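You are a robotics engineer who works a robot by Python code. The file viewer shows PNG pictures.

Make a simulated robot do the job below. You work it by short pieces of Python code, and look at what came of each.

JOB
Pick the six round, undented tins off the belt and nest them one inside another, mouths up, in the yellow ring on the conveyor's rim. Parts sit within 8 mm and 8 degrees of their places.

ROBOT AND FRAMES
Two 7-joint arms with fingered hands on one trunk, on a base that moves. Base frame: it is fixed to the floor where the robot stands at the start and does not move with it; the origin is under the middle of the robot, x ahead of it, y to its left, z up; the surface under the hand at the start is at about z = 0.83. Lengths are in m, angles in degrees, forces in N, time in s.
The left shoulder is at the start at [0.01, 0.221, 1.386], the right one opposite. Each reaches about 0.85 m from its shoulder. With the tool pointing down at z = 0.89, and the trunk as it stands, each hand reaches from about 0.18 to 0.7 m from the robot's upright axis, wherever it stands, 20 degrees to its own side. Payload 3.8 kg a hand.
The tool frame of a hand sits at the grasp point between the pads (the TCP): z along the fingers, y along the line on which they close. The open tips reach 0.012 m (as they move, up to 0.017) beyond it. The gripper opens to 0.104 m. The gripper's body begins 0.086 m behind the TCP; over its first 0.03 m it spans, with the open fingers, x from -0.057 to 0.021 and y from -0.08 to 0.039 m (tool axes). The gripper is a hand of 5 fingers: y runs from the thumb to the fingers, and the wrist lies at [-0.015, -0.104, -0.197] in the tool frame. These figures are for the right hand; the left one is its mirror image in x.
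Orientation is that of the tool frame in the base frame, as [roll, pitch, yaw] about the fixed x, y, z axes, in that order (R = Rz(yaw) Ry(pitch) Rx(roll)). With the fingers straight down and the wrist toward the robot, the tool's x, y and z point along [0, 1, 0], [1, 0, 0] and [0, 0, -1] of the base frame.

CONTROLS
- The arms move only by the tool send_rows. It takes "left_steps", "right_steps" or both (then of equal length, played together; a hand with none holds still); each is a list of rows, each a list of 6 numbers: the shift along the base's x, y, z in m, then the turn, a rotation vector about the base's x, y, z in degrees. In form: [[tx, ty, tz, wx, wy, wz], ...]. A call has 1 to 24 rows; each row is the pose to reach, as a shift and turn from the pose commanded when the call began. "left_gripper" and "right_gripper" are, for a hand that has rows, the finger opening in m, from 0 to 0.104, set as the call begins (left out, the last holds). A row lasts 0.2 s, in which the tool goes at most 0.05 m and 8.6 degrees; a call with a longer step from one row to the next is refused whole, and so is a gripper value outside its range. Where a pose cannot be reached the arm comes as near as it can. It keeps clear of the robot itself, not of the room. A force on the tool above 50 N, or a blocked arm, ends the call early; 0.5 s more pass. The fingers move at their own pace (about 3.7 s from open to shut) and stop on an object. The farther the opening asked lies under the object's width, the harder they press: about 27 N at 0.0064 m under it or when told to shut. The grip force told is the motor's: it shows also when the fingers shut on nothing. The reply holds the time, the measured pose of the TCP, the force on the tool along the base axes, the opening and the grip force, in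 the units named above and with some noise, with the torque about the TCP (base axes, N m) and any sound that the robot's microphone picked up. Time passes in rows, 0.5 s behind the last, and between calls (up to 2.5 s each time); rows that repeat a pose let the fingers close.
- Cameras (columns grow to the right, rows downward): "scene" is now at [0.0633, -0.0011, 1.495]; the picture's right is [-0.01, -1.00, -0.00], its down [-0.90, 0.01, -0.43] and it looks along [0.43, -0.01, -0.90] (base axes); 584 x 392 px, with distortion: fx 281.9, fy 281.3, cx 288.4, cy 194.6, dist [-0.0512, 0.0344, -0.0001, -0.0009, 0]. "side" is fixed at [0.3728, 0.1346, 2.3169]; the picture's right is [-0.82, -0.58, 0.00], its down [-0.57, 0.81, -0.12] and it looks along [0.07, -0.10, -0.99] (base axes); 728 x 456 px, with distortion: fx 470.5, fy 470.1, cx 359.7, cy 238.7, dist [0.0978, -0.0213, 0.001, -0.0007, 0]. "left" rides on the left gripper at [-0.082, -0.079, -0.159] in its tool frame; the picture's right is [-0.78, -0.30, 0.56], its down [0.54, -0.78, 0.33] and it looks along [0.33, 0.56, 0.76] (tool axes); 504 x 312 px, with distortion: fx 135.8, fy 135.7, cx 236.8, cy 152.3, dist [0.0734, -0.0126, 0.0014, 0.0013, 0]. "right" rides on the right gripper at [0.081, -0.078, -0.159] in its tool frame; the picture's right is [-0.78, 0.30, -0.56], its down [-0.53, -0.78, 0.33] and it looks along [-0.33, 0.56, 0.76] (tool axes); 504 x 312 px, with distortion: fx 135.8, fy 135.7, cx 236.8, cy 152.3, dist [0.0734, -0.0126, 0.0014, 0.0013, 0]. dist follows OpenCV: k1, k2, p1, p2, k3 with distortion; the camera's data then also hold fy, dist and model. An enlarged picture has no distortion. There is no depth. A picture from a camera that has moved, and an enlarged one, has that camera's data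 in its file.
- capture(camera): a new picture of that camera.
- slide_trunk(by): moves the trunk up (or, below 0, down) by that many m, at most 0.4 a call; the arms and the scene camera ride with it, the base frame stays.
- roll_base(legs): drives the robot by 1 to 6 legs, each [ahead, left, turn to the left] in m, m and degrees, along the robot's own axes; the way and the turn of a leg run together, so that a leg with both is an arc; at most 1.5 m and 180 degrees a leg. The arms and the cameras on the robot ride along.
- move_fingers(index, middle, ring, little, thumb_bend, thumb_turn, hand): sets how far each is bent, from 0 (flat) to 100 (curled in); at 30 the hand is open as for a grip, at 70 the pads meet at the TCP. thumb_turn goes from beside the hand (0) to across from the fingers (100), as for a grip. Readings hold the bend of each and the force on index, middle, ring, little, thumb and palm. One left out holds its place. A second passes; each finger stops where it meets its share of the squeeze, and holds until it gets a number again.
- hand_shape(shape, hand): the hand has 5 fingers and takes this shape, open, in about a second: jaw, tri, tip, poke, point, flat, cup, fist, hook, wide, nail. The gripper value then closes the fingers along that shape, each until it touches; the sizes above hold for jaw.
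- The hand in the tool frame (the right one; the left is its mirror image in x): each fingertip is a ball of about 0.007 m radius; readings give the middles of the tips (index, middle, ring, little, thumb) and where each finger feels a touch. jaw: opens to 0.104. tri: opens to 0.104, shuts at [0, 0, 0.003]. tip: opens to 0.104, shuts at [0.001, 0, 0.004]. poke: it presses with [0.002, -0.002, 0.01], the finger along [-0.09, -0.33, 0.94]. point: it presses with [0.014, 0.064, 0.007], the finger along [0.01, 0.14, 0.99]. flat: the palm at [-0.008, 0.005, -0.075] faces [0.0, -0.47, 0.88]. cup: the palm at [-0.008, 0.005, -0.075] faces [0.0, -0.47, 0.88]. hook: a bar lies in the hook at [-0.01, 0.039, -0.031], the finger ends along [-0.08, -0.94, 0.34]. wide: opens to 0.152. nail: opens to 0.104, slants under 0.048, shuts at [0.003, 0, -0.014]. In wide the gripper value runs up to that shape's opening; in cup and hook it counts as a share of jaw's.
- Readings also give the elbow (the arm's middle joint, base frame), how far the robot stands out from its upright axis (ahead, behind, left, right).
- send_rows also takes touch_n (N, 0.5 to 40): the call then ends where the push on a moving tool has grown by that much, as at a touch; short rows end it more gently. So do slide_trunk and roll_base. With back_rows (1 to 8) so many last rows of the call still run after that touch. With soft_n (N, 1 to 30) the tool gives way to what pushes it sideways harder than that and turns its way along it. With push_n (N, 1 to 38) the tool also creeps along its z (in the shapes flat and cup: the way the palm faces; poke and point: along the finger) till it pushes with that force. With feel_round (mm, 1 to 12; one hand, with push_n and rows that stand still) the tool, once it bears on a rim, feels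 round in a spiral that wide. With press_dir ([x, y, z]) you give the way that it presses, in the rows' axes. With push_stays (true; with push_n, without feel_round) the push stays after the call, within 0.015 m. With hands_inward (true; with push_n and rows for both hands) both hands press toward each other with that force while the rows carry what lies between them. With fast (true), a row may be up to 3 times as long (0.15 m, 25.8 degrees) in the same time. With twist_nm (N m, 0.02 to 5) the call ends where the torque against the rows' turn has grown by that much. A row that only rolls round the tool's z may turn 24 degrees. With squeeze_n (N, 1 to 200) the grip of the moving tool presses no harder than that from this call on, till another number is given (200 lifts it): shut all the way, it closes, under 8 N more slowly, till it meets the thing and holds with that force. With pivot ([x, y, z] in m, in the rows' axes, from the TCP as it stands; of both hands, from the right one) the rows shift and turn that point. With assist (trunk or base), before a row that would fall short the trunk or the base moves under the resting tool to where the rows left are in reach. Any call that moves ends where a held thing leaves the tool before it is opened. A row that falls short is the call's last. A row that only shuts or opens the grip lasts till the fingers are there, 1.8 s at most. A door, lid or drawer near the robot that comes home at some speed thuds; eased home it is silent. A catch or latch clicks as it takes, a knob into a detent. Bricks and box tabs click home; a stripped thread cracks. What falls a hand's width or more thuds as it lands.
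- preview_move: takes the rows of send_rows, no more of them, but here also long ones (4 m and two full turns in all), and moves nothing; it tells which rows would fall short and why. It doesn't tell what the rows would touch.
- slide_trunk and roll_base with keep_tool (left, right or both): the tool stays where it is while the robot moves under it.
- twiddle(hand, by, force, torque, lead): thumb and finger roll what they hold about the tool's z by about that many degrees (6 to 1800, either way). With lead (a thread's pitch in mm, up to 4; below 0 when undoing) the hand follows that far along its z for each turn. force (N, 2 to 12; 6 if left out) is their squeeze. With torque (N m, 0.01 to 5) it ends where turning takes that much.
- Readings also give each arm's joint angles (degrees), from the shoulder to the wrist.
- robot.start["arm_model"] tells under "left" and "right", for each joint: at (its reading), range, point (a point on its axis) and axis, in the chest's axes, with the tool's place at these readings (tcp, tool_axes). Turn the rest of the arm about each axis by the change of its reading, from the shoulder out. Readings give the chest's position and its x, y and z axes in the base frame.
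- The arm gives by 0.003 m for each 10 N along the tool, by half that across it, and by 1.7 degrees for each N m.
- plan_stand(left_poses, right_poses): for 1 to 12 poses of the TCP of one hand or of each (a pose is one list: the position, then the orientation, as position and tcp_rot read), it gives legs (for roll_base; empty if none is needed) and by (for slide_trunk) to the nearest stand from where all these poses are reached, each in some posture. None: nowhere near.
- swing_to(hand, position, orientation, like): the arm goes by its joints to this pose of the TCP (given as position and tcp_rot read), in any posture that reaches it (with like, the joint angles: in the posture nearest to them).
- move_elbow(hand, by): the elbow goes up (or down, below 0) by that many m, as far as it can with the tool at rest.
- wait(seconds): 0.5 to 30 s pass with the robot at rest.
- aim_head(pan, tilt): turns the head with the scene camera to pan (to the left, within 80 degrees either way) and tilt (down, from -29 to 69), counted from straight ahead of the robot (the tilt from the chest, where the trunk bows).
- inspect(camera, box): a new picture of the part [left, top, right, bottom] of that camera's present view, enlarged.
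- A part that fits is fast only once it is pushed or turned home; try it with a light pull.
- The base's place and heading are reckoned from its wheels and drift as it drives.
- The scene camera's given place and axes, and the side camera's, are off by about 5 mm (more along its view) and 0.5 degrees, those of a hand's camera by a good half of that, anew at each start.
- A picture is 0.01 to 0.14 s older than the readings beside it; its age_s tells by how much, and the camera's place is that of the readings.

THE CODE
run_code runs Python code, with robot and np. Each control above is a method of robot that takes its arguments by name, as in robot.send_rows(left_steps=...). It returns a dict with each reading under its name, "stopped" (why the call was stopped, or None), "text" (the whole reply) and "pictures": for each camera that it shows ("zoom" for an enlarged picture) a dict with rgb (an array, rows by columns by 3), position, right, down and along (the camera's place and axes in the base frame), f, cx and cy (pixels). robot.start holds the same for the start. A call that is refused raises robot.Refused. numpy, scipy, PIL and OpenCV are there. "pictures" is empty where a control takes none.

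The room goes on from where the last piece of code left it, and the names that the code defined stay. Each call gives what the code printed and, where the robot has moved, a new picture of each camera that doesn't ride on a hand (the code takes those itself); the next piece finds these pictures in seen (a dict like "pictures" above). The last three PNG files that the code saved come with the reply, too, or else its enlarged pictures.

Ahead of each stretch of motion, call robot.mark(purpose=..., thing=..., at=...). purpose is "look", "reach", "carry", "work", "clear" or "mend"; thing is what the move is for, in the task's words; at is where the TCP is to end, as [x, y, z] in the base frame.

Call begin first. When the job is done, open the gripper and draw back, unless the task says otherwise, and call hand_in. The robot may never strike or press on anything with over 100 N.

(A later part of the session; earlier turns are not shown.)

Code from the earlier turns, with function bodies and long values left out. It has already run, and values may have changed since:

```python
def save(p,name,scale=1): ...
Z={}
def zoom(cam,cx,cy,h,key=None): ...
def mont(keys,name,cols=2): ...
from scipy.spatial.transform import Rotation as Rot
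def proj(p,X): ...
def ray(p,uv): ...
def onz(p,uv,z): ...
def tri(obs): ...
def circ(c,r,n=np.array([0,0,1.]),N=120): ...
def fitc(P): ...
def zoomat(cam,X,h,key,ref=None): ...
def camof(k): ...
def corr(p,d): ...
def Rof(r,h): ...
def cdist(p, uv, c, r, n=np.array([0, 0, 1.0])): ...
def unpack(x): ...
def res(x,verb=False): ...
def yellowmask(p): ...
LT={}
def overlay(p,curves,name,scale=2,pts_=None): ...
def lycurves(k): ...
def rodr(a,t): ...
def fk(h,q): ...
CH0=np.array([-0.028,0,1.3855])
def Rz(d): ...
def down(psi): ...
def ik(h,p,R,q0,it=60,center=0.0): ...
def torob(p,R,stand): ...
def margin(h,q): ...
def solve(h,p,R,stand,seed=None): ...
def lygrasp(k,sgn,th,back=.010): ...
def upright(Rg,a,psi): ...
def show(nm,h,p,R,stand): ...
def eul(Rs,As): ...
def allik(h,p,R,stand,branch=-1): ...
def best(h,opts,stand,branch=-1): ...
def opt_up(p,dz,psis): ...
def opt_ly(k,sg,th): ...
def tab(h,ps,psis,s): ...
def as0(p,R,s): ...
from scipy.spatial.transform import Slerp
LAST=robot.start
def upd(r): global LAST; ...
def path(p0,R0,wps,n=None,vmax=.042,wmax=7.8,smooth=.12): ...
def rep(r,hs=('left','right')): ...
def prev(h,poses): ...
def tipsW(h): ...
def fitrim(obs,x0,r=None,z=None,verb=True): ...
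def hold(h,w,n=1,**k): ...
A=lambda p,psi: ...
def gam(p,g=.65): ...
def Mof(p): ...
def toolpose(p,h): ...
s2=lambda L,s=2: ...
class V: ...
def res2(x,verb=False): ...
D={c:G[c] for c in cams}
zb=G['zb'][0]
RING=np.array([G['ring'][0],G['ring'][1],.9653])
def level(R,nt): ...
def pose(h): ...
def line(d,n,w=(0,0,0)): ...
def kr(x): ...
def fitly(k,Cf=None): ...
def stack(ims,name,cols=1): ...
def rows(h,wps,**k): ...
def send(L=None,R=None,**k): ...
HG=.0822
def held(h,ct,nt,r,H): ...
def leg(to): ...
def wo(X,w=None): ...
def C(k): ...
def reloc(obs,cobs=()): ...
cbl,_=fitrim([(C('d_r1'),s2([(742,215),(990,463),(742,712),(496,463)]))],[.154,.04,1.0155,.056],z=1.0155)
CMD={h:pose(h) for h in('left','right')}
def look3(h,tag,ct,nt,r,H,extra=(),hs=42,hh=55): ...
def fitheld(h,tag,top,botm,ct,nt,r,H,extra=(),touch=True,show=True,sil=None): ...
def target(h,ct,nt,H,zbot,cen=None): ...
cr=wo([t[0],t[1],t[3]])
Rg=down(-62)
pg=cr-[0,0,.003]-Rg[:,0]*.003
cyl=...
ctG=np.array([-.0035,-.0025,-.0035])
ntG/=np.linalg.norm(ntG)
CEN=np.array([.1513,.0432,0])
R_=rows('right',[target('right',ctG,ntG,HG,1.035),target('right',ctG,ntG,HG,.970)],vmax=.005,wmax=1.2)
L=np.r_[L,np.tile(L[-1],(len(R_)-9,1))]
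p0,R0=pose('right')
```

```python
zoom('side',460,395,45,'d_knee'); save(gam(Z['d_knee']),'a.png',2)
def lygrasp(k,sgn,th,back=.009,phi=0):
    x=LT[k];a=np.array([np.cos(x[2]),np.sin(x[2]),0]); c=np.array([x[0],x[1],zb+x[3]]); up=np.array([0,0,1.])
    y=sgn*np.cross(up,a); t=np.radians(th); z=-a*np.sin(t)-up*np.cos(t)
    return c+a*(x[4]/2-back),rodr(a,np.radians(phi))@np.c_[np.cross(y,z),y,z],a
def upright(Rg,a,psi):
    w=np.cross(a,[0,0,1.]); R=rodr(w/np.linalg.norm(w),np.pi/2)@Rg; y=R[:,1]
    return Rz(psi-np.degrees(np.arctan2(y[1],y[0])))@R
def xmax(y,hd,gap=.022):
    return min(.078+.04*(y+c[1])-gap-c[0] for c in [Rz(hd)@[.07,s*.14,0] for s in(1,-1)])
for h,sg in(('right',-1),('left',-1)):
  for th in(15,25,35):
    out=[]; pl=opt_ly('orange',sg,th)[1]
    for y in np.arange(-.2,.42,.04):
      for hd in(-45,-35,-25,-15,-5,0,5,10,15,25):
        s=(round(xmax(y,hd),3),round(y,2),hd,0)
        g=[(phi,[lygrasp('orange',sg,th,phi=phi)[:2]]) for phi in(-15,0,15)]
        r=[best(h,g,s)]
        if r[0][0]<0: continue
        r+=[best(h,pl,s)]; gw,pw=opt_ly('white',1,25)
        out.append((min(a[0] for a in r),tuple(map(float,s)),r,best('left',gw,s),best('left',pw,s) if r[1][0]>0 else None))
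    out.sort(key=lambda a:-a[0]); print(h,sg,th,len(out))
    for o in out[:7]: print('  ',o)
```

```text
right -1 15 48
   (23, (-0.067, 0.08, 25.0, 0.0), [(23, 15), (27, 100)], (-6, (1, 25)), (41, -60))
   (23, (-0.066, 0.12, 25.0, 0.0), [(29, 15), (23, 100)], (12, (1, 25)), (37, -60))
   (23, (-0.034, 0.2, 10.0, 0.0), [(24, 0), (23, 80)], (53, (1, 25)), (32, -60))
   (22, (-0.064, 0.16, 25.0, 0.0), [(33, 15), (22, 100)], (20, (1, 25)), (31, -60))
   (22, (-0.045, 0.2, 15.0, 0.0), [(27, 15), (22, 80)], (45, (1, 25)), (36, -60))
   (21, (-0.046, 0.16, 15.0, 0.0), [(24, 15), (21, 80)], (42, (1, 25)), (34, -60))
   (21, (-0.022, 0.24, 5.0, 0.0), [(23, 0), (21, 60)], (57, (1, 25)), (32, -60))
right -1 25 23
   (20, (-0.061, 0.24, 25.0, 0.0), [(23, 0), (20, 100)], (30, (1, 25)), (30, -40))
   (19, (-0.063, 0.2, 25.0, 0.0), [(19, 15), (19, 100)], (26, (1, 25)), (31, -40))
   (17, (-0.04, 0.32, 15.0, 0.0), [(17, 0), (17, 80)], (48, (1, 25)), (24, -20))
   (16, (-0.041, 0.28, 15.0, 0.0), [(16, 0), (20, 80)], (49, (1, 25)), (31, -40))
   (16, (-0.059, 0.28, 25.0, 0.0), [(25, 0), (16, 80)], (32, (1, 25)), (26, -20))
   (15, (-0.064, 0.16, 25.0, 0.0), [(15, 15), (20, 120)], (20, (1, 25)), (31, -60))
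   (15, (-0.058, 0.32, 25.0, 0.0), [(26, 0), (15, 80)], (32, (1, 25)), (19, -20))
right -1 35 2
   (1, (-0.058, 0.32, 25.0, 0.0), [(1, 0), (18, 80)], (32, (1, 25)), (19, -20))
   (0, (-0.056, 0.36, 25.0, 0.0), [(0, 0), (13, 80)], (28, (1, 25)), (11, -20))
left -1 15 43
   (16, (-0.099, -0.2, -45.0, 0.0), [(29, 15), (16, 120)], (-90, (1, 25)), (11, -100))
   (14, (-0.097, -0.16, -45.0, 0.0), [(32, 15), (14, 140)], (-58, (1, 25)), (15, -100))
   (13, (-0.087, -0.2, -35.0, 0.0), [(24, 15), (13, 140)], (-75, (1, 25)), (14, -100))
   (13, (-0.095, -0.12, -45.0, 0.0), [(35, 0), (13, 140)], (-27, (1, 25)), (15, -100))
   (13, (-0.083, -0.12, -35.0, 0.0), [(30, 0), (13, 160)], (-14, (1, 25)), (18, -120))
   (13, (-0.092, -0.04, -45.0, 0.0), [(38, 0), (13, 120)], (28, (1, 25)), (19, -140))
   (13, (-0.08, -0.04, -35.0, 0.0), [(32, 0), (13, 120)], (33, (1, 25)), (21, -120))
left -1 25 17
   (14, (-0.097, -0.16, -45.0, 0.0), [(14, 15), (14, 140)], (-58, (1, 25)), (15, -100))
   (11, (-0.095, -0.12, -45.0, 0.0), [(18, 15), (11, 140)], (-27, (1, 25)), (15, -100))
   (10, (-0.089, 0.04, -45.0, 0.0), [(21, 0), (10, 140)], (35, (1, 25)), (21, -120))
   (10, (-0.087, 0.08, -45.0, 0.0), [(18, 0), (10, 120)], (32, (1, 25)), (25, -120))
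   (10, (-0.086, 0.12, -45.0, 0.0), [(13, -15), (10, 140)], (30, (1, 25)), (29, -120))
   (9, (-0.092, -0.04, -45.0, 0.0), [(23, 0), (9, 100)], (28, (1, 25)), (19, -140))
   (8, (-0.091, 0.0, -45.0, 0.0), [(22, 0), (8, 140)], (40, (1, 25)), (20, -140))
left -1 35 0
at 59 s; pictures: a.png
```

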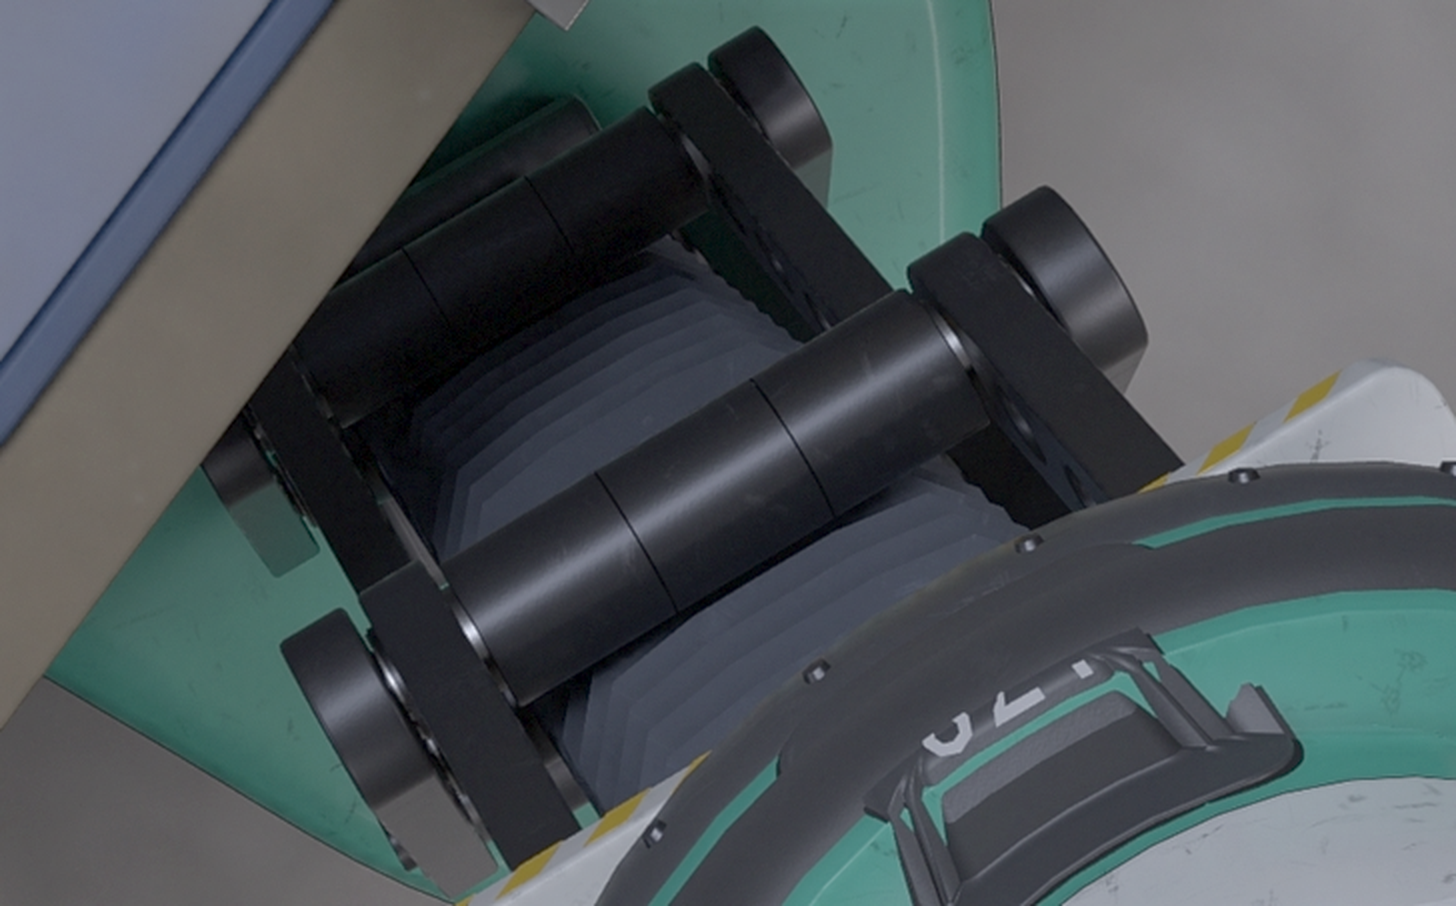

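```python
def cur(): x,y,h=LAST['robot x, y, heading']; return (x,y,h)
def rob(X,s): return (np.asarray(X)-[s[0],s[1],0])@Rz(s[2])
pd0=corr(Z['d_ring2'],D['side'])
for z in(.7,.8,.85,.9): print(z,np.round(rob(onz(C('d_knee'),s2([(280,645),(1045,187)]),z),cur()),3).tolist(),np.round(rob(onz(pd0,s2((1270,255)),z),(-.0025,0,0)),3))
for z in(1.05,1.1,1.15,1.2): print('white',z,np.round(rob(onz(C('d_knee'),s2([(455,903),(1375,358)]),z),cur()),3).tolist(),np.round(rob(onz(corr(Z['d_body'],D['side']),s2([(612,535),(830,205)],1.7),z),(-.0025,0,0)),3).tolist())
def emu(p,R,s):
    c=cur(); Rb=Rz(c[2]-s[2]); return Rb@(np.asarray(p)-[s[0],s[1],0])+[c[0],c[1],0],Rb@R
def chain(a,b,n):
    sl=Slerp([0,1],Rot.from_matrix([a[1],b[1]])); return [(np.asarray(a[0])*(1-t)+np.asarray(b[0])*t,sl(t).as_matrix()) for t in np.linspace(0,1,n+1)[1:]]
S2=(-.045,.25,15,0)
po,Ro,ao=lygrasp('orange',-1,20,phi=5)
print('grasp',np.round(allik('right',po,Ro,S2)[0]),allik('right',po,Ro,S2)[1])
for psi in(20,40,60,80,100):
    print(psi,[(np.round(q).astype(int).tolist() if q is not None else None,int(m)) for q,m in [allik('right',RING+[0,0,z],upright(Ro,ao,psi),S2) for z in(.125,.22)]])
p0,R0=CMD['right']
for psi in(60,80):
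    Ru=upright(Ro,ao,psi); print('angle',np.degrees(Rot.from_matrix(Ru@Ro.T).magnitude()))
    seq=[(p0+[0,0,.06],R0),([.2,-.2,1.11],down(10)),emu(po+[0,0,.19],Ro,S2),emu(po,Ro,S2),emu(po+[0,0,.12],Ro,S2)]+[emu(*w,S2) for w in chain((po+[-.02,0,.2],Ro),(RING+[0,0,.225],Ru),3)]+[emu(RING+[0,0,.125],Ru,S2)]
    try: print(prev('right',seq))
    except Exception as e: print(e)
    for w in chain((po+[-.02,0,.2],Ro),(RING+[0,0,.225],Ru),6): q,m=allik('right',*w,S2); print(np.round(w[0],2),None if q is None else np.round(q),int(m))
```

```text
0.7 [[0.024, 0.129, 0.7], [0.022, -0.162, 0.7]] [[ 0.031 -0.166  0.7  ]]
0.8 [[0.05, 0.127, 0.8], [0.048, -0.146, 0.8]] [[ 0.052 -0.147  0.8  ]]
0.85 [[0.063, 0.126, 0.85], [0.062, -0.138, 0.85]] [[ 0.063 -0.138  0.85 ]]
0.9 [[0.077, 0.125, 0.9], [0.075, -0.13, 0.9]] [[ 0.073 -0.129  0.9  ]]
white 1.05 [[0.04, 0.116, 1.05], [0.036, -0.156, 1.05]] [[0.038, 0.136, 1.05], [0.039, -0.161, 1.05]]
white 1.1 [[0.056, 0.116, 1.1], [0.052, -0.146, 1.1]] [[0.052, 0.136, 1.1], [0.053, -0.149, 1.1]]
white 1.15 [[0.072, 0.115, 1.15], [0.068, -0.136, 1.15]] [[0.065, 0.136, 1.15], [0.066, -0.137, 1.15]]
white 1.2 [[0.088, 0.114, 1.2], [0.085, -0.126, 1.2]] [[0.078, 0.136, 1.2], [0.079, -0.126, 1.2]]
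grasp [ 31.  11.  -4.  48. -24. -89.  73.] 22.69046020028975
20 [([-48, -2, 49, 126, 107, -95, -15], 18), ([-48, -1, 60, 138, 117, -97, 1], 5)]
40 [([-47, 18, 40, 119, 113, -97, -18], 17), ([-46, 18, 51, 131, 122, -100, -2], 12)]
60 [([-46, 43, 27, 114, 122, -95, -25], 19), ([101, 121, -125, 125, 146, -83, -28], 18)]
80 [([-36, 72, 3, 109, 135, -90, -39], 25), ([-48, 66, 31, 120, 139, -97, -23], 17)]
100 [([48, 78, -85, 106, 139, -92, -47], 23), ([69, 88, -95, 117, 147, -96, -38], 17)]
angle 139.75511686762508
right hand would fall short: row 3, 4, 5, 6 (row 3: joint 6, 7 at its end (1 is at the shoulder); short by 0.062 m and 110.0 degrees; another posture of the arm reaches the last pose; with assist the robot looks for a place from which the rows are in reach)
right fingertips at the last pose, as now bent (base frame): [[-0.014, -0.028, 1.093], [-0.013, -0.036, 1.078], [-0.011, -0.045, 1.064], [-0.003, -0.062, 1.055], [-0.103, -0.065, 1.089]]
[ 0.43 -0.01  1.08] [  87.   76. -100.  111.   68.  -89.   97.] 26
[0.37 0.   1.11] [-16.  65.  16. 124.  63. -94.  70.] 19
[0.32 0.01 1.13] [-26.  46.  36. 129.  74. -96.  45.] 15
[0.26 0.02 1.15] [-33.  39.  44. 128.  94. -97.  25.] 15
[0.21 0.03 1.17] [-44.  41.  47. 126. 116. -94.   6.] 17
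[0.15 0.04 1.19] [ 109.  125. -129.  126.  142.  -86.  -23.] 18
angle 153.22619101963795
right hand would fall short: row 3, 4, 5, 6 (row 3: joint 6, 7 at its end (1 is at the shoulder); short by 0.062 m and 110.0 degrees; another posture of the arm reaches the last pose; with assist the robot looks for a place from which the rows are in reach)
right fingertips at the last pose, as now bent (base frame): [[-0.024, -0.015, 1.093], [-0.021, -0.022, 1.078], [-0.016, -0.03, 1.064], [-0.003, -0.044, 1.055], [-0.096, -0.081, 1.089]]
[ 0.43 -0.01  1.08] [  88.   75. -101.  109.   70.  -89.   93.] 26
[0.37 0.   1.11] [-13.  77.   9. 119.  75. -86.  66.] 24
[0.32 0.01 1.13] [-27.  60.  31. 122.  86. -92.  40.] 22
[0.26 0.02 1.15] [-37.  58.  39. 120. 107. -92.  18.] 23
[0.21 0.03 1.17] [ 102.  108. -119.  119.  137.  -82.  -14.] 24
[0.15 0.04 1.19] [-49.  65.  33. 121. 139. -98. -22.] 17
at 59 s; pictures: scene, side
```

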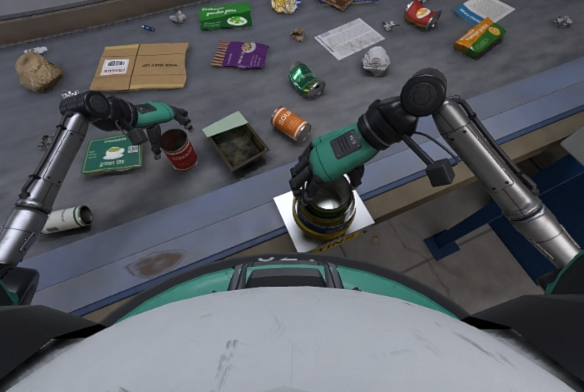

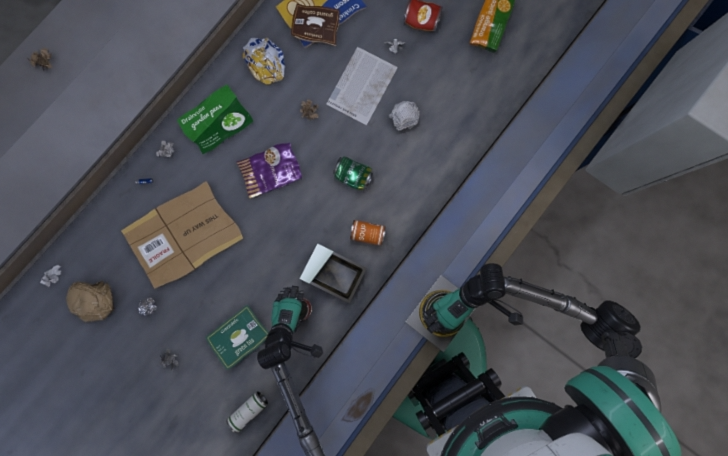

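```python
def prev(h,poses):
    p0,R0=CMD[h]; rw=[]; last=np.zeros(3)
    for p,R in poses:
        v=Rot.from_matrix(R@R0.T).as_rotvec(degrees=True); nv=np.linalg.norm(v)
        if nv>1 and np.linalg.norm(v*(nv-360)/nv-last)<np.linalg.norm(v-last): v=v*(nv-360)/nv
        last=v; rw.append(list(np.asarray(p)-p0)+list(v))
    return robot.preview_move(**{h+'_steps':np.array(rw).tolist()})['text'].split('\n')[0]
S2=(-.048,.25,15,0)
for psi in(45,60):
    Ru=upright(Ro,ao,psi)
    seq=[(p0+[0,0,.06],R0),([.24,-.17,1.1],down(10)),([.22,-.27,1.07],down(-60)),emu(po+[0,0,.17],Ro,S2),emu(po,Ro,S2),emu(po+[0,0,.12],Ro,S2)]+[emu(*w,S2) for w in chain((po+[-.02,0,.2],Ro),(RING+[0,0,.22],Ru),5)]+[emu(RING+[0,0,.125],Ru,S2)]
    try: print(prev('right',seq))
    except Exception as e: print(e)
```

```text
every row is in reach
every row is in reach
at 59 s; pictures: scene, side
```

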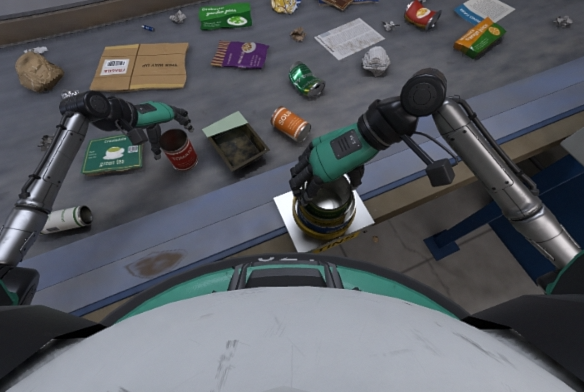

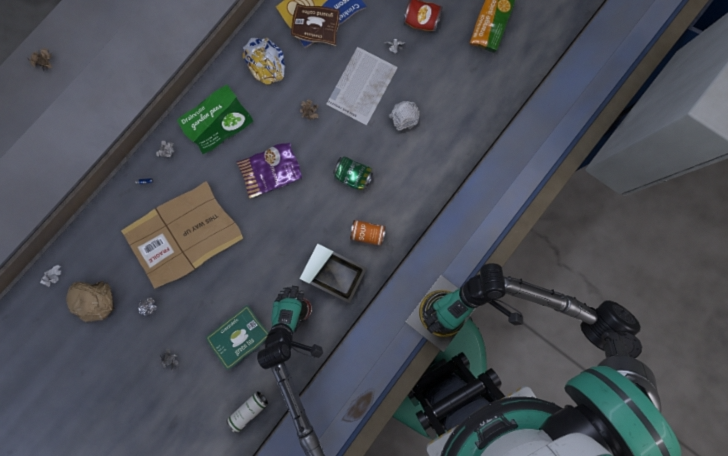

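```python
robot.mark(purpose='reach',thing='red tin',at=CMD['left'][0].tolist())
r=send(L=np.zeros((3,6)),R=np.zeros((3,6)),left_gripper=.058,right_gripper=.102,squeeze_n=8)
zoomat('left',cr-[0,0,.02],48,'l_r3'); overlay(gam(C('l_r3')),[circ(cr,.0364),circ([*cr[:2],zb],.0364),tipsW('left')],'a.png',2)
zoomat('scene',CEN+[0,0,1.03],36,'s_g6'); overlay(gam(C('s_g6')),[circ(CEN+[0,0,1.055],.0422),circ(cyl,.0495)],'b.png',2)
print(pose('left')[0],cr)
```

```text
t 60.6 stopped None base [-0.076, 0.2377, -24.7] chest [-0.1021, 0.2462, 1.3844] ["left joints allow a turn about the tool's z of: [80.0, -180.0]", "right joints allow a turn about the tool's z of: [60.0, -170.0]"]
left {'position': [0.4935, 0.278, 0.9277], 'tcp_rot': [-179.6, -0.1, 27.8], 'wrist_force': [0.0, 0.0, -0.4], 'grip_width': 0.0672, 'gripper_force': 8.2, 'finger forces': [3.7, 3.0, 0.0, 0.0, 7.0, 0.1], 'bend': [45.0, 45.0, 49.0, 50.0, 44.0, 99.0], 'fingertips': [[-0.0061, 0.0395, 0.0037], [0.0125, 0.0403, 0.0044], [0.027, 0.0352, 0.0], [0.0428, 0.0354, -0.0128], [-0.0003, -0.0418, 0.003]], 'joint angles': [13.1, 32.0, -11.7, 82.5, 54.5, -59.8, -37.2], 'elbow': [0.1659, 0.5293, 1.1471]}
right {'position': [0.1496, 0.0458, 1.0528], 'tcp_rot': [179.6, 0.6, 169.9], 'wrist_force': [0.6, 0.4, 0.4], 'grip_width': 0.1025, 'gripper_force': 0.1, 'finger forces': [0.0, 0.1, 0.1, 0.0, 0.0, 0.0], 'bend': [31.0, 31.0, 31.0, 31.0, 30.0, 97.0], 'fingertips': [[0.0055, 0.0572, 0.0026], [-0.0111, 0.0577, 0.0041], [-0.0277, 0.0587, 0.0003], [-0.0428, 0.0562, -0.0191], [-0.0003, -0.0587, 0.0019]], 'joint angles': [12.1, 36.2, -28.9, 124.1, 72.2, -90.0, -54.4], 'elbow': [-0.1589, -0.148, 1.1535]}
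left cmd [0.492  0.2778 0.9264] touch [[-0.0063, 0.0354, 0.0045], [0.0101, 0.0349, 0.0033], None, None, [-0.0017, -0.037, 0.0033]] mean [0.05, 0.09, 0.12]
right cmd [0.1485 0.0451 1.0543] touch None mean [0.17, 0.17, -0.09]
[0.4917912  0.27793965 0.92627773] [0.4972035  0.27848909 0.92886385]
at 61 s; pictures: scene, side, a.png, b.png
```

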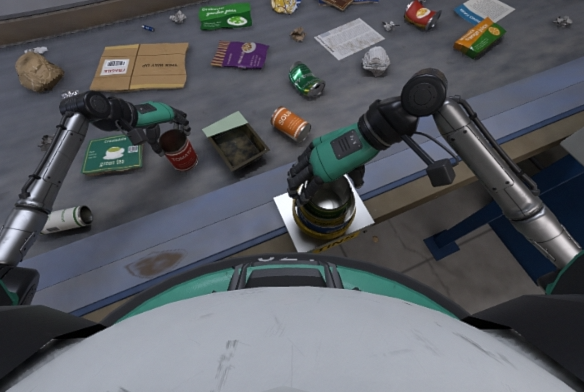

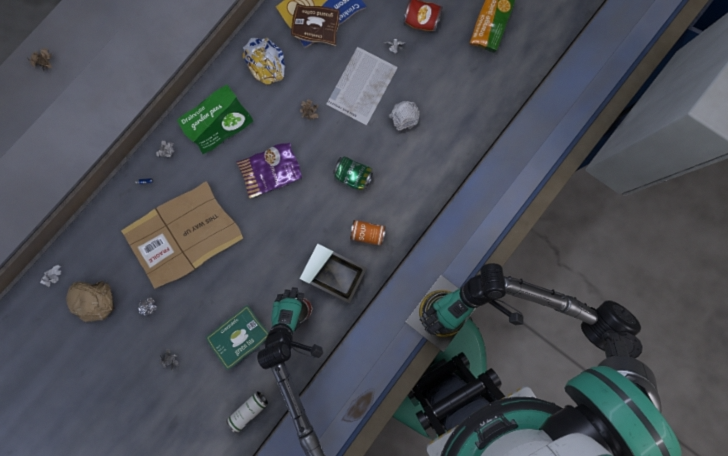

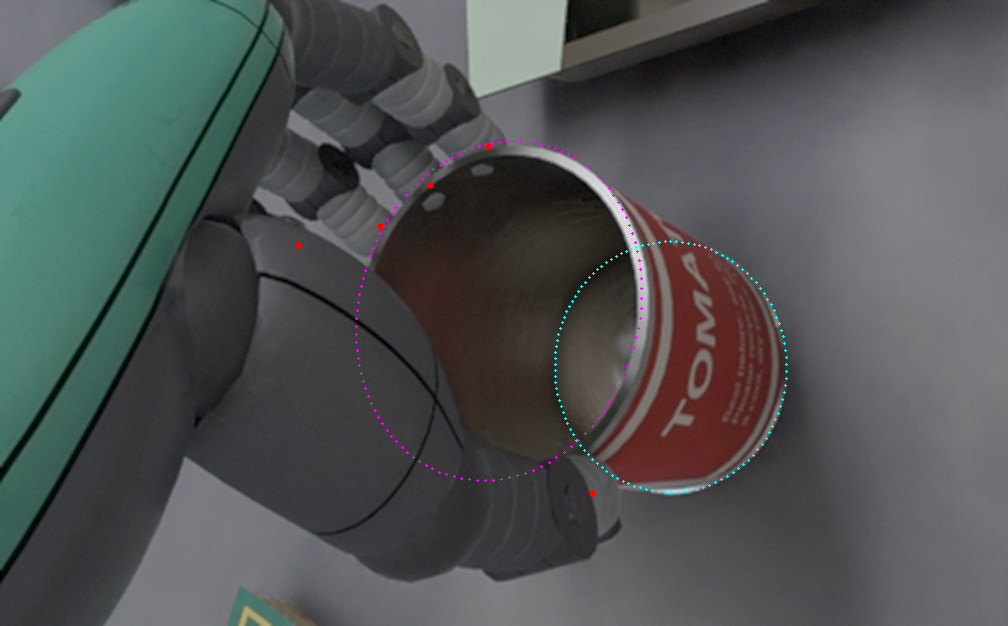

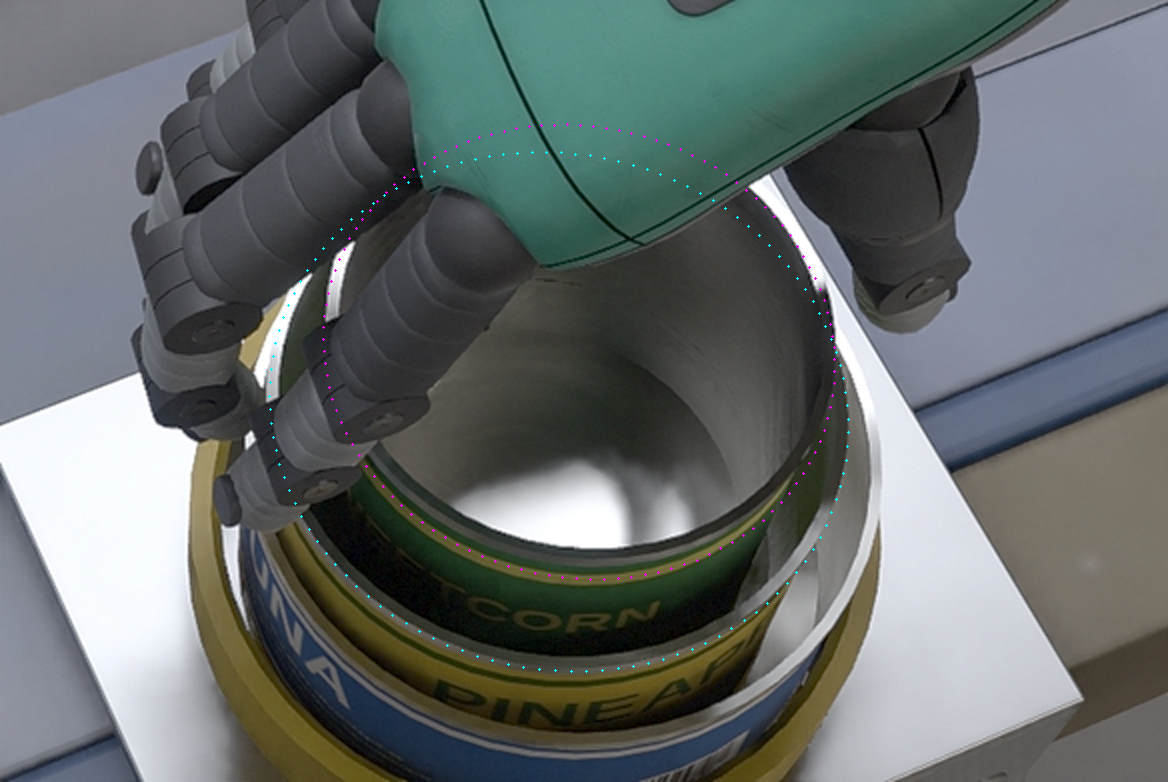

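```python
S2=(-.068,.11,25,0); po,Ro,ao=lygrasp('orange',-1,15,phi=10)
q,m=allik('right',po,Ro,S2); print(np.round(q),m, Rz(25)@(fk('right',q)[2][3]+CH0)+[S2[0],S2[1],0])
HR=.0968; ctR=np.array([.002,-.001,-.0026]); ntR=np.array([-.02,-.02,-1]); ntR/=np.linalg.norm(ntR)
Rp=level(down(-105),ntR); ph=CEN+[.001,0,1.056+.014]-Rp@(ctR-ntR*HR)
p0,R0=CMD['left']; p1,R1=CMD['right']; pe,Re=emu(po+[0,0,.18],Ro,S2); print(pe)
wl=[(p0+[0,0,.04],R0),(p0+[-.03,-.02,.16],down(-66)),([.3,.14,1.175],down(-88)),(ph+[.02,.013,.006],Rz(3)@Rp),(ph,Rp)]
wr=[(p1+[0,0,.05],R1),([.22,-.12,1.115],down(25)),([.23,-.25,1.08],down(-50))]
print(prev('right',wr+[(pe,Re),emu(po,Ro,S2),emu(po+[0,0,.12],Ro,S2)]+[emu(*w,S2) for w in chain((po+[-.02,0,.2],Ro),(RING+[0,0,.22],upright(Ro,ao,80)),5)]+[emu(RING+[0,0,.125],upright(Ro,ao,80),S2)]))
R_=rows('right',wr,vmax=.03,smooth=.06); L=rows('left',wl,n=len(R_),vmax=.034,smooth=.08)
print(len(L),np.round(np.linalg.norm(L[:,:3]+p0-R_[:,:3]-p1,axis=1),2),np.linalg.norm(np.diff(L[:,:3],axis=0),axis=1).max())
robot.mark(purpose='carry',thing='red tin',at=(ph-[0,0,.092]).tolist())
r=send(L=L,R=R_)
```

```text
[ 49.  33. -71.  52.  44. -88. 109.] 26.508365260411296 [ 0.27600725 -0.12254634  1.22090312]
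[ 0.19339677 -0.28094048  1.04313857]
every row is in reach
21 [0.43 0.43 0.43 0.42 0.41 0.41 0.4  0.39 0.37 0.36 0.35 0.34 0.33 0.33
 0.32 0.32 0.31 0.31 0.31 0.31 0.31] 0.03035081469866631
t 65.2 stopped None base [-0.076, 0.2377, -24.7] chest [-0.1021, 0.2462, 1.3844] ["left joints allow a turn about the tool's z of: [190.0, -60.0]", "right joints allow a turn about the tool's z of: [80.0, -210.0]"]
left {'position': [0.1529, 0.0428, 1.1676], 'tcp_rot': [-178.9, 1.1, -14.9], 'wrist_force': [0.2, 0.6, -1.0], 'grip_width': 0.0674, 'gripper_force': 8.5, 'finger forces': [3.7, 3.1, 0.0, 0.1, 6.9, 0.0], 'bend': [45.0, 45.0, 49.0, 50.0, 44.0, 99.0], 'fingertips': [[-0.0061, 0.0395, 0.0037], [0.0125, 0.0403, 0.0044], [0.027, 0.0352, 0.0], [0.0428, 0.0354, -0.0128], [-0.0003, -0.0418, 0.003]], 'joint angles': [34.9, 12.4, -46.6, 124.8, 51.6, -96.7, -4.6], 'elbow': [0.2094, 0.3943, 1.1588]}
right {'position': [0.2325, -0.251, 1.0796], 'tcp_rot': [-179.8, -0.1, 39.9], 'wrist_force': [0.0, -0.3, 0.4], 'grip_width': 0.1038, 'gripper_force': 0.1, 'finger forces': [0.0, 0.0, 0.0, 0.1, 0.0, 0.1], 'bend': [31.0, 31.0, 31.0, 31.0, 30.0, 97.0], 'fingertips': [[0.006, 0.0585, 0.0033], [-0.0111, 0.0577, 0.0041], [-0.0277, 0.0587, 0.0003], [-0.0428, 0.0562, -0.0191], [-0.0003, -0.0587, 0.0019]], 'joint angles': [12.8, 30.8, -7.6, 112.9, 11.2, -90.1, 39.1], 'elbow': [-0.1438, -0.1381, 1.1426]}
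left cmd [0.1501 0.0428 1.1642] touch [[-0.006, 0.0342, 0.0039], [0.0099, 0.0351, 0.0033], None, None, [-0.0009, -0.0376, 0.0029]] mean None
right cmd [ 0.23 -0.25  1.08] touch None mean None
at 65 s; pictures: scene, side
```

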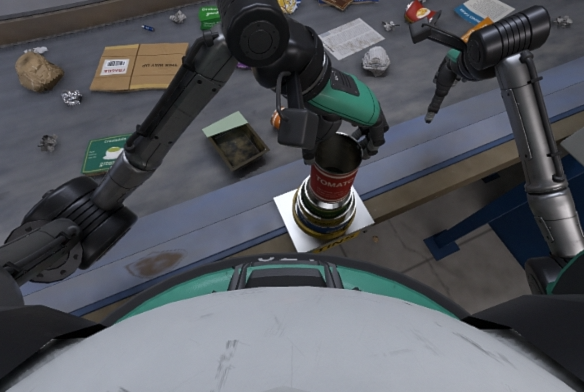

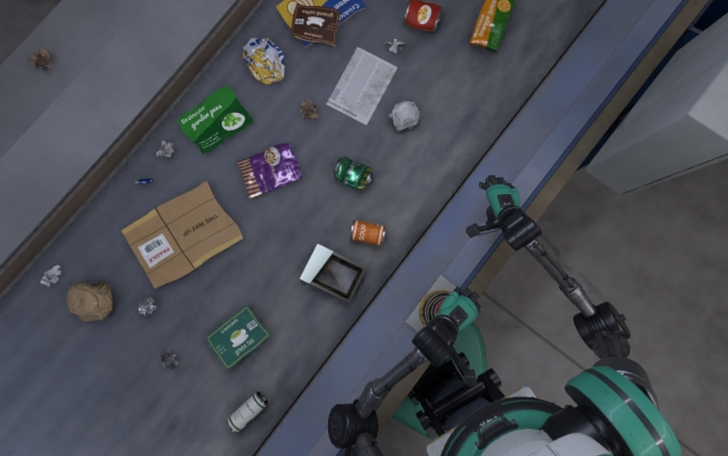

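```python
look3('left','r4',ctR,ntR,.0364,HR,[circ(CEN+[.002,0,1.055],.0422),circ(cyl,.0495)],hs=44,hh=50)
```

```text
pose [0.152  0.0431 1.1647] cmd [0.1501 0.0428 1.1642]
at 65 s; pictures: a.png, b.png, c.png
```

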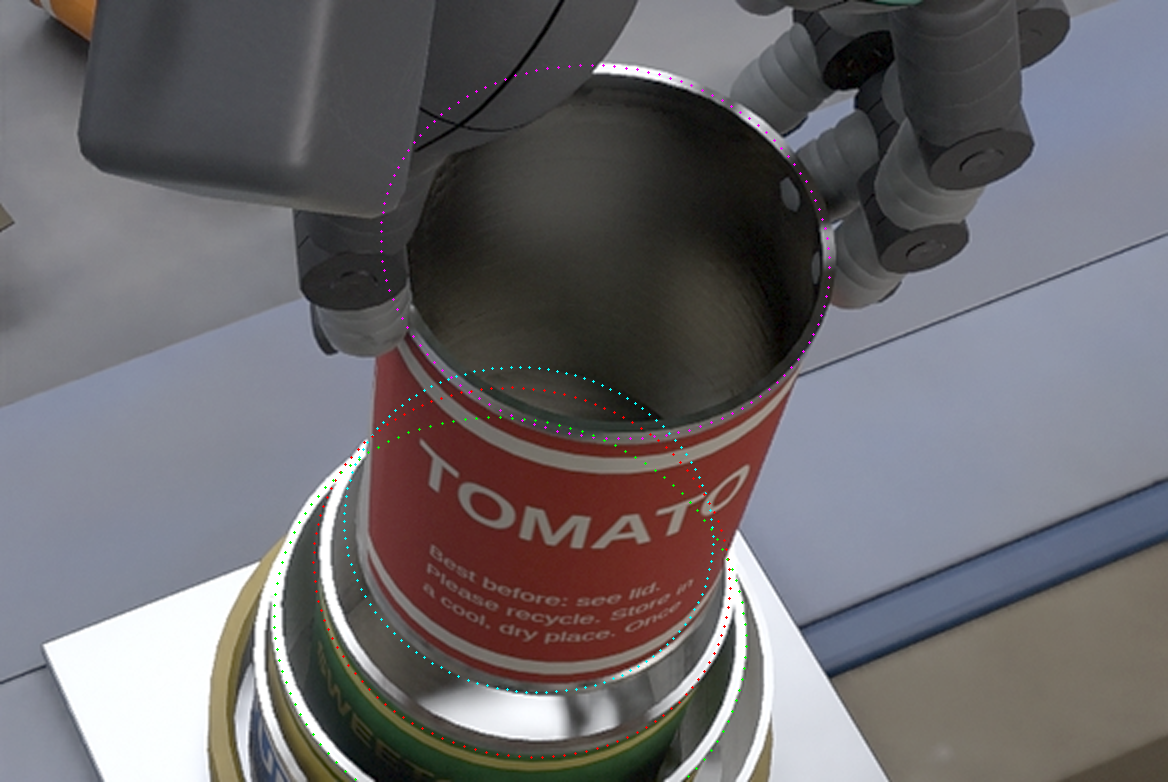

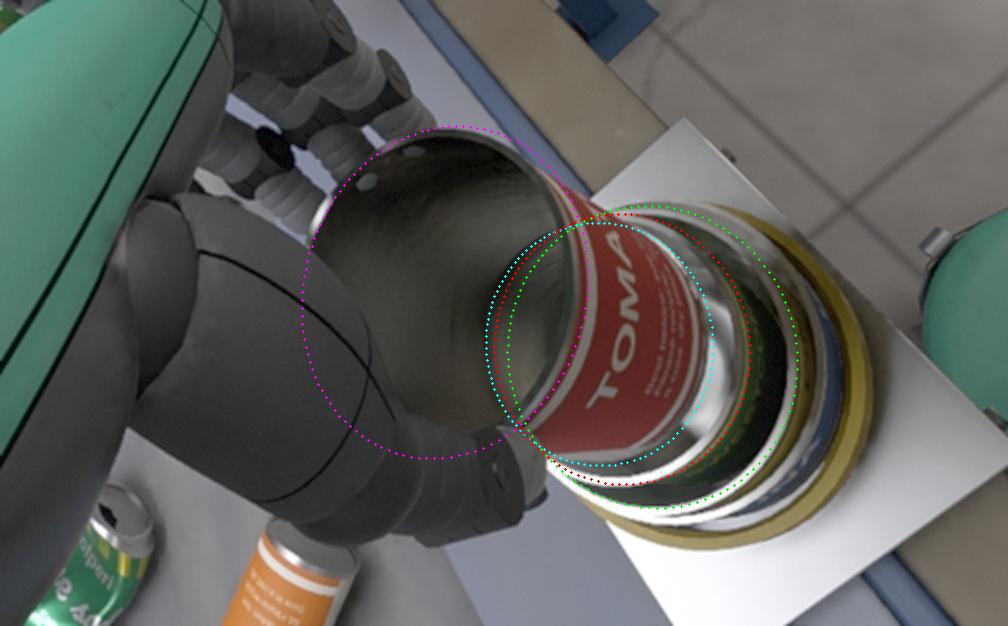

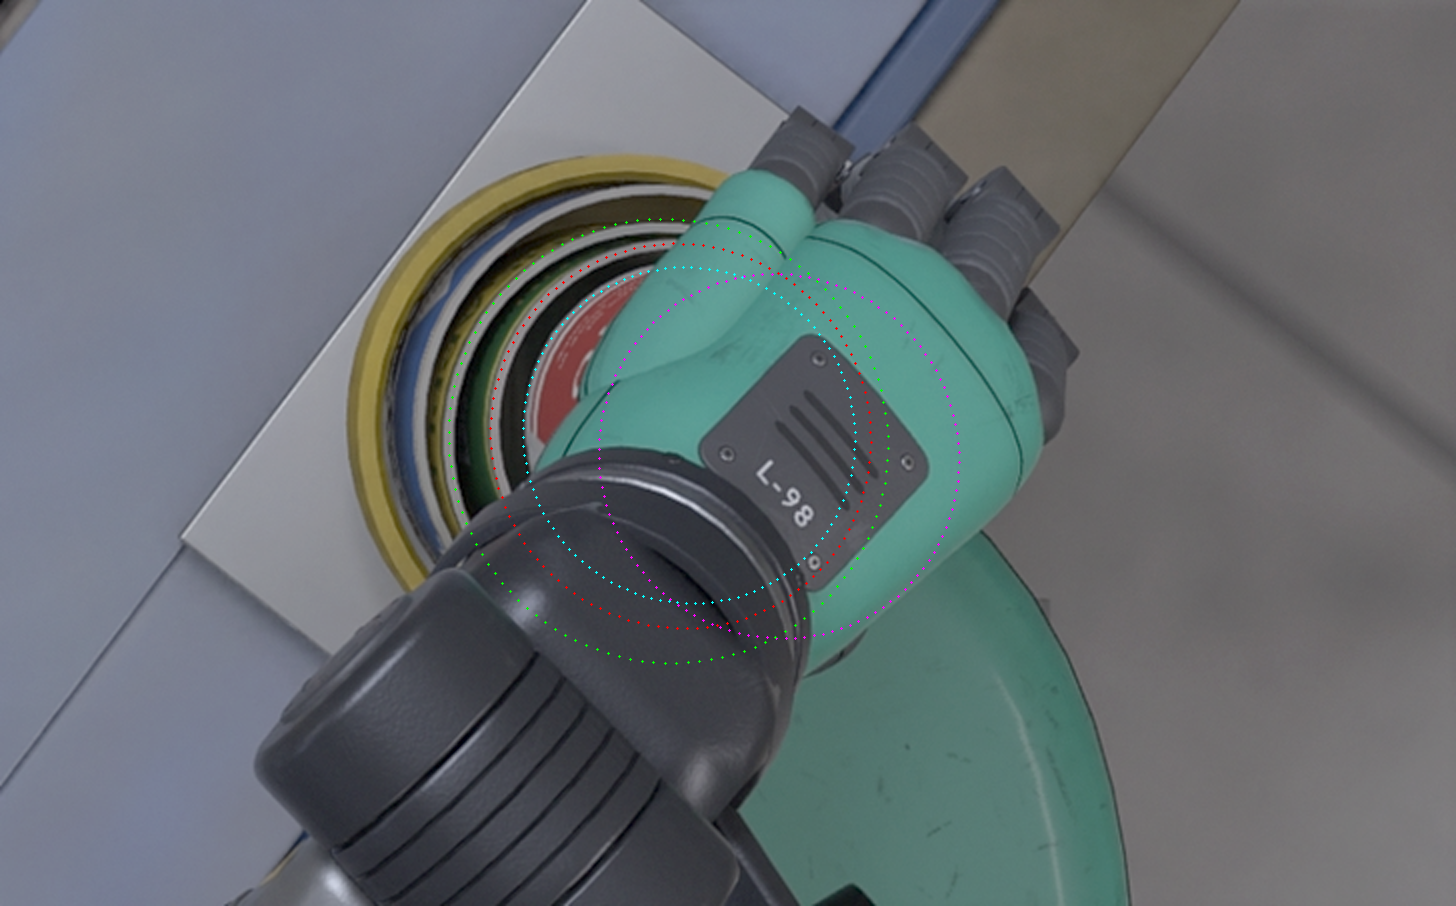

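```python
cgr,_=fitrim([(C('s_r4'),s2([(318,560),(370,690),(540,755),(680,697),(734,590),(350,465)])),(C('l_r4'),s2([(750,360),(715,450),(630,487),(560,468)])),(C('d_r4'),s2([(488,425),(545,295),(660,240)]))],[.153,.043,1.055,.0422],r=.0422)
ctR,ntR=fitheld('left','r4',{'s':[(620,63),(760,118),(835,260),(795,372),(630,437),(500,408),(410,325)],'l':[(450,128),(535,165),(580,280),(560,378),(375,155),(312,225)]},
 {'s':[(358,545),(405,640),(545,692),(660,660),(722,580)],'l':[(708,345),(680,425),(600,462),(680,255)],'d':[(527,425),(570,320),(635,273)]},ctR,ntR,.0364,HR,[circ(cgr,.0422)],sil={'s':[(375,380),(368,510),(785,410),(738,535)]})
```

```text
[0.1537 0.0428 1.054 ] 0.0422 res [-2.   0.3 -0.5 -0.9  2.5 -1.8  0.9  2.5  1.6  1.   0.5 -0.4  0.7]
top [0.1543 0.0426 1.167 ] bottom [0.1534 0.0408 1.0702] tilt [0.55 1.1 ] res [ 1.3  1.   0.5  2.5  0.4  0.6 -0.2 -2.3 -3.9 -2.7  1.4 -1.8  2.2  0.6
  2.7 -0.1 -0.1  0.7 -0.9  2.2  3.1 -0.2  2.8  0.  -0.2 -0.2 -3.8  1.3
  2.1 -1.4 -0.5  1.9]
tool [ 0.0023 -0.0002 -0.0023] [-0.012 -0.039 -0.999]
at 65 s; pictures: a.png, b.png, c.png
```

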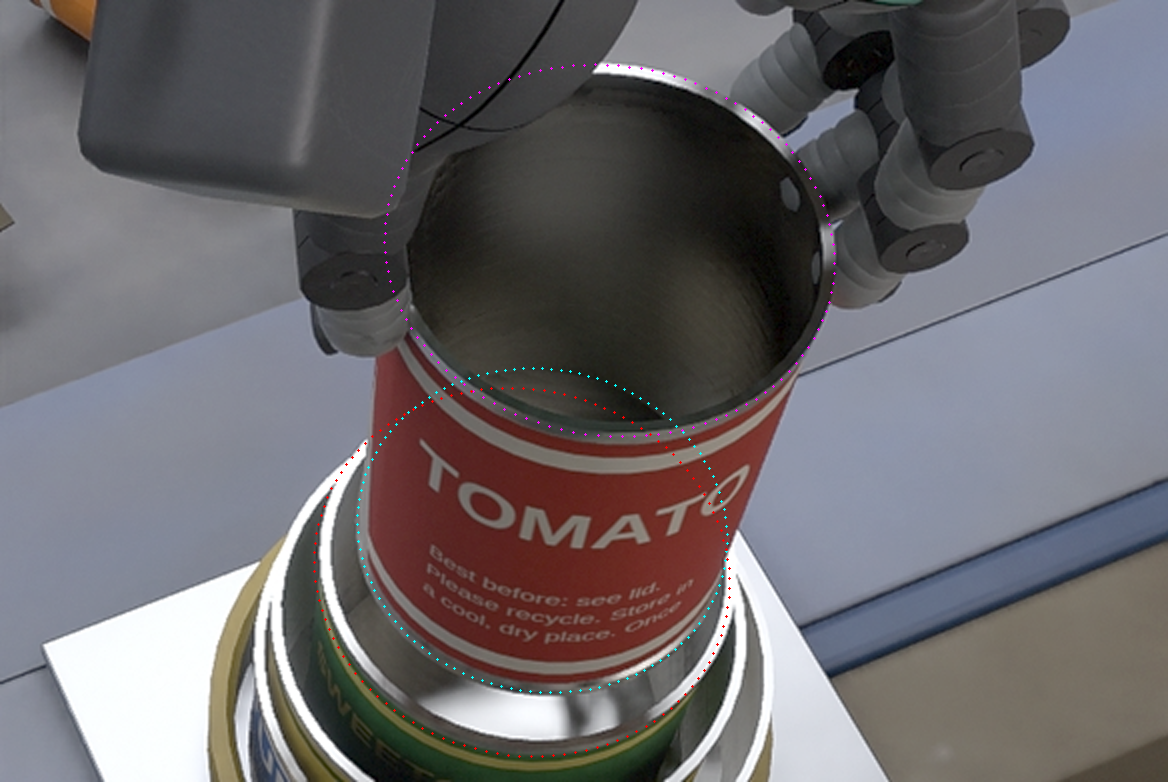

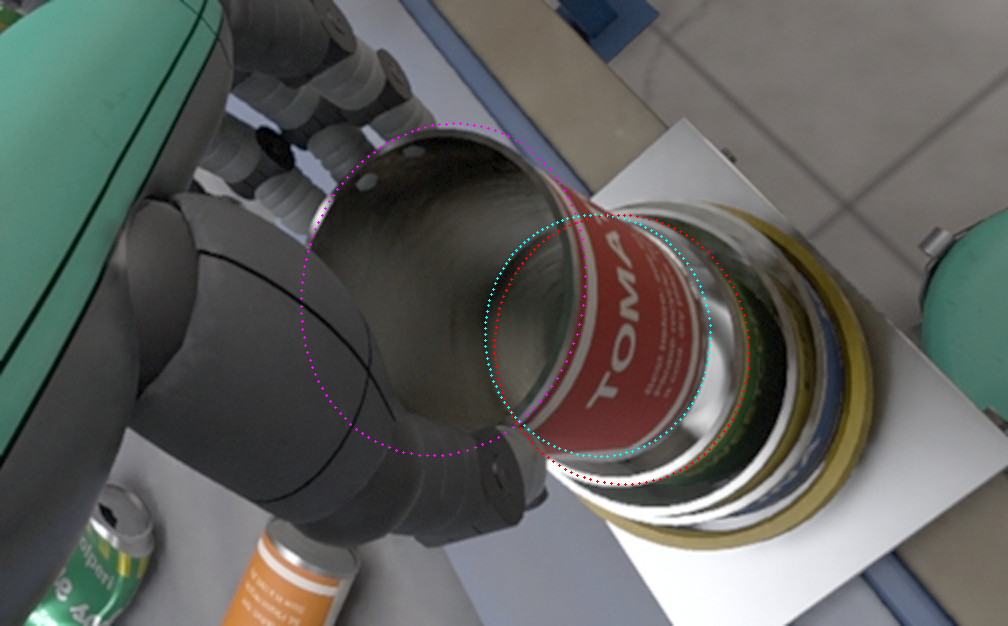

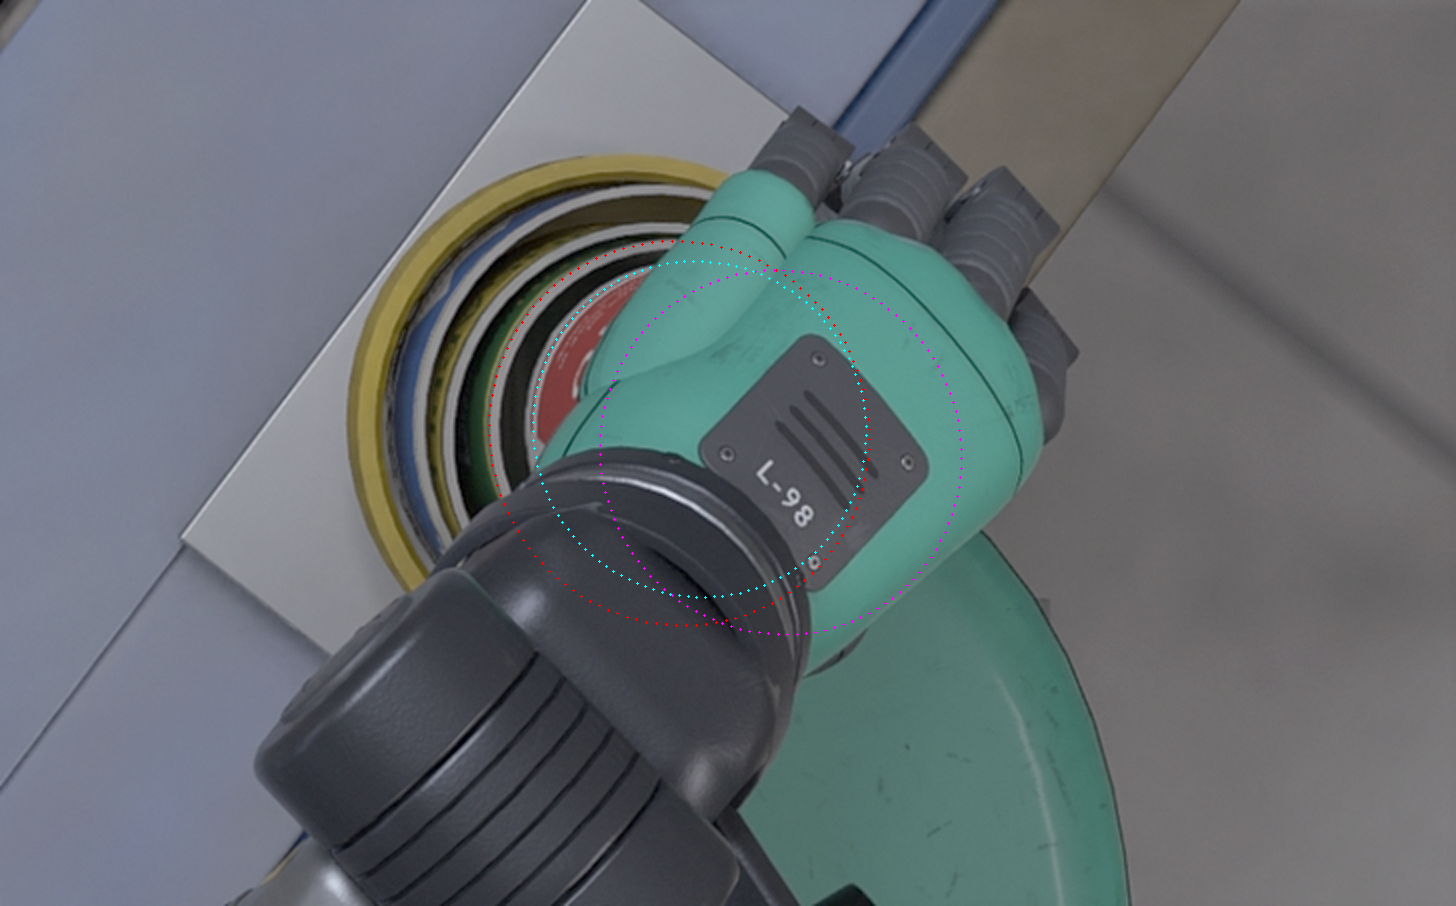

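```python
cen=np.array([.1513,.0426,0])
robot.mark(purpose='carry',thing='red tin',at=target('left',ctR,ntR,HR,.977,cen)[0].tolist())
rw=rows('left',[target('left',ctR,ntR,HR,1.055,cen),target('left',ctR,ntR,HR,.9735,cen)],vmax=.005,wmax=1.2); print(len(rw),np.round(rw[-1],4))
r=send(L=rw,touch_n=3)
p0,R0=pose('left'); print('bottom',p0+R0@(ctR-ntR*HR),'top',p0+R0@ctR)
look3('left','r5',ctR,ntR,.0364,HR,[circ(cgr,.0422)],hs=38,hh=50)
```

```text
22 [-1.100e-03  3.000e-04 -9.620e-02  9.243e-01 -7.492e-01  4.520e-02]
t 70.0 stopped stopped in row 22 (left hand): the force on the tool changed by as much as was asked; the commanded pose now lies on the row's line, as far along as the tool got base [-0.076, 0.2377, -24.7] chest [-0.1019, 0.2456, 1.3844] ["left joints allow a turn about the tool's z of: [190.0, -90.0]", "stopped in row 22 (left hand): the force on the tool changed by as much as was asked; the commanded pose now lies on the row's line, as far along as the tool got"]
left {'position': [0.1487, 0.0454, 1.0738], 'tcp_rot': [-177.9, 0.8, -14.9], 'wrist_force': [-0.1, 0.2, 0.6], 'grip_width': 0.0674, 'gripper_force': 8.0, 'finger forces': [4.2, 3.5, 0.0, 0.0, 7.5, 0.0], 'bend': [45.0, 45.0, 49.0, 50.0, 44.0, 100.0], 'fingertips': [[-0.0053, 0.0405, 0.0035], [0.011, 0.0405, 0.0032], [0.027, 0.0352, 0.0], [0.0428, 0.0354, -0.0128], [0.0004, -0.0421, 0.003]], 'joint angles': [26.4, 18.5, -52.9, 121.5, 44.6, -84.6, -10.6], 'elbow': [0.1853, 0.4317, 1.1383]}
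left cmd [0.1479 0.0449 1.0718] touch [[-0.0047, 0.0343, 0.0035], [0.009, 0.0347, 0.0034], None, None, [-0.0003, -0.037, 0.0029]] mean None
bottom [0.14978581 0.04408909 0.97729808] top [0.15019943 0.04437133 1.07409678]
pose [0.1479 0.0449 1.0718] cmd [0.1479 0.0449 1.0718]
at 70 s; pictures: scene, side, a.png, b.png, c.png
```

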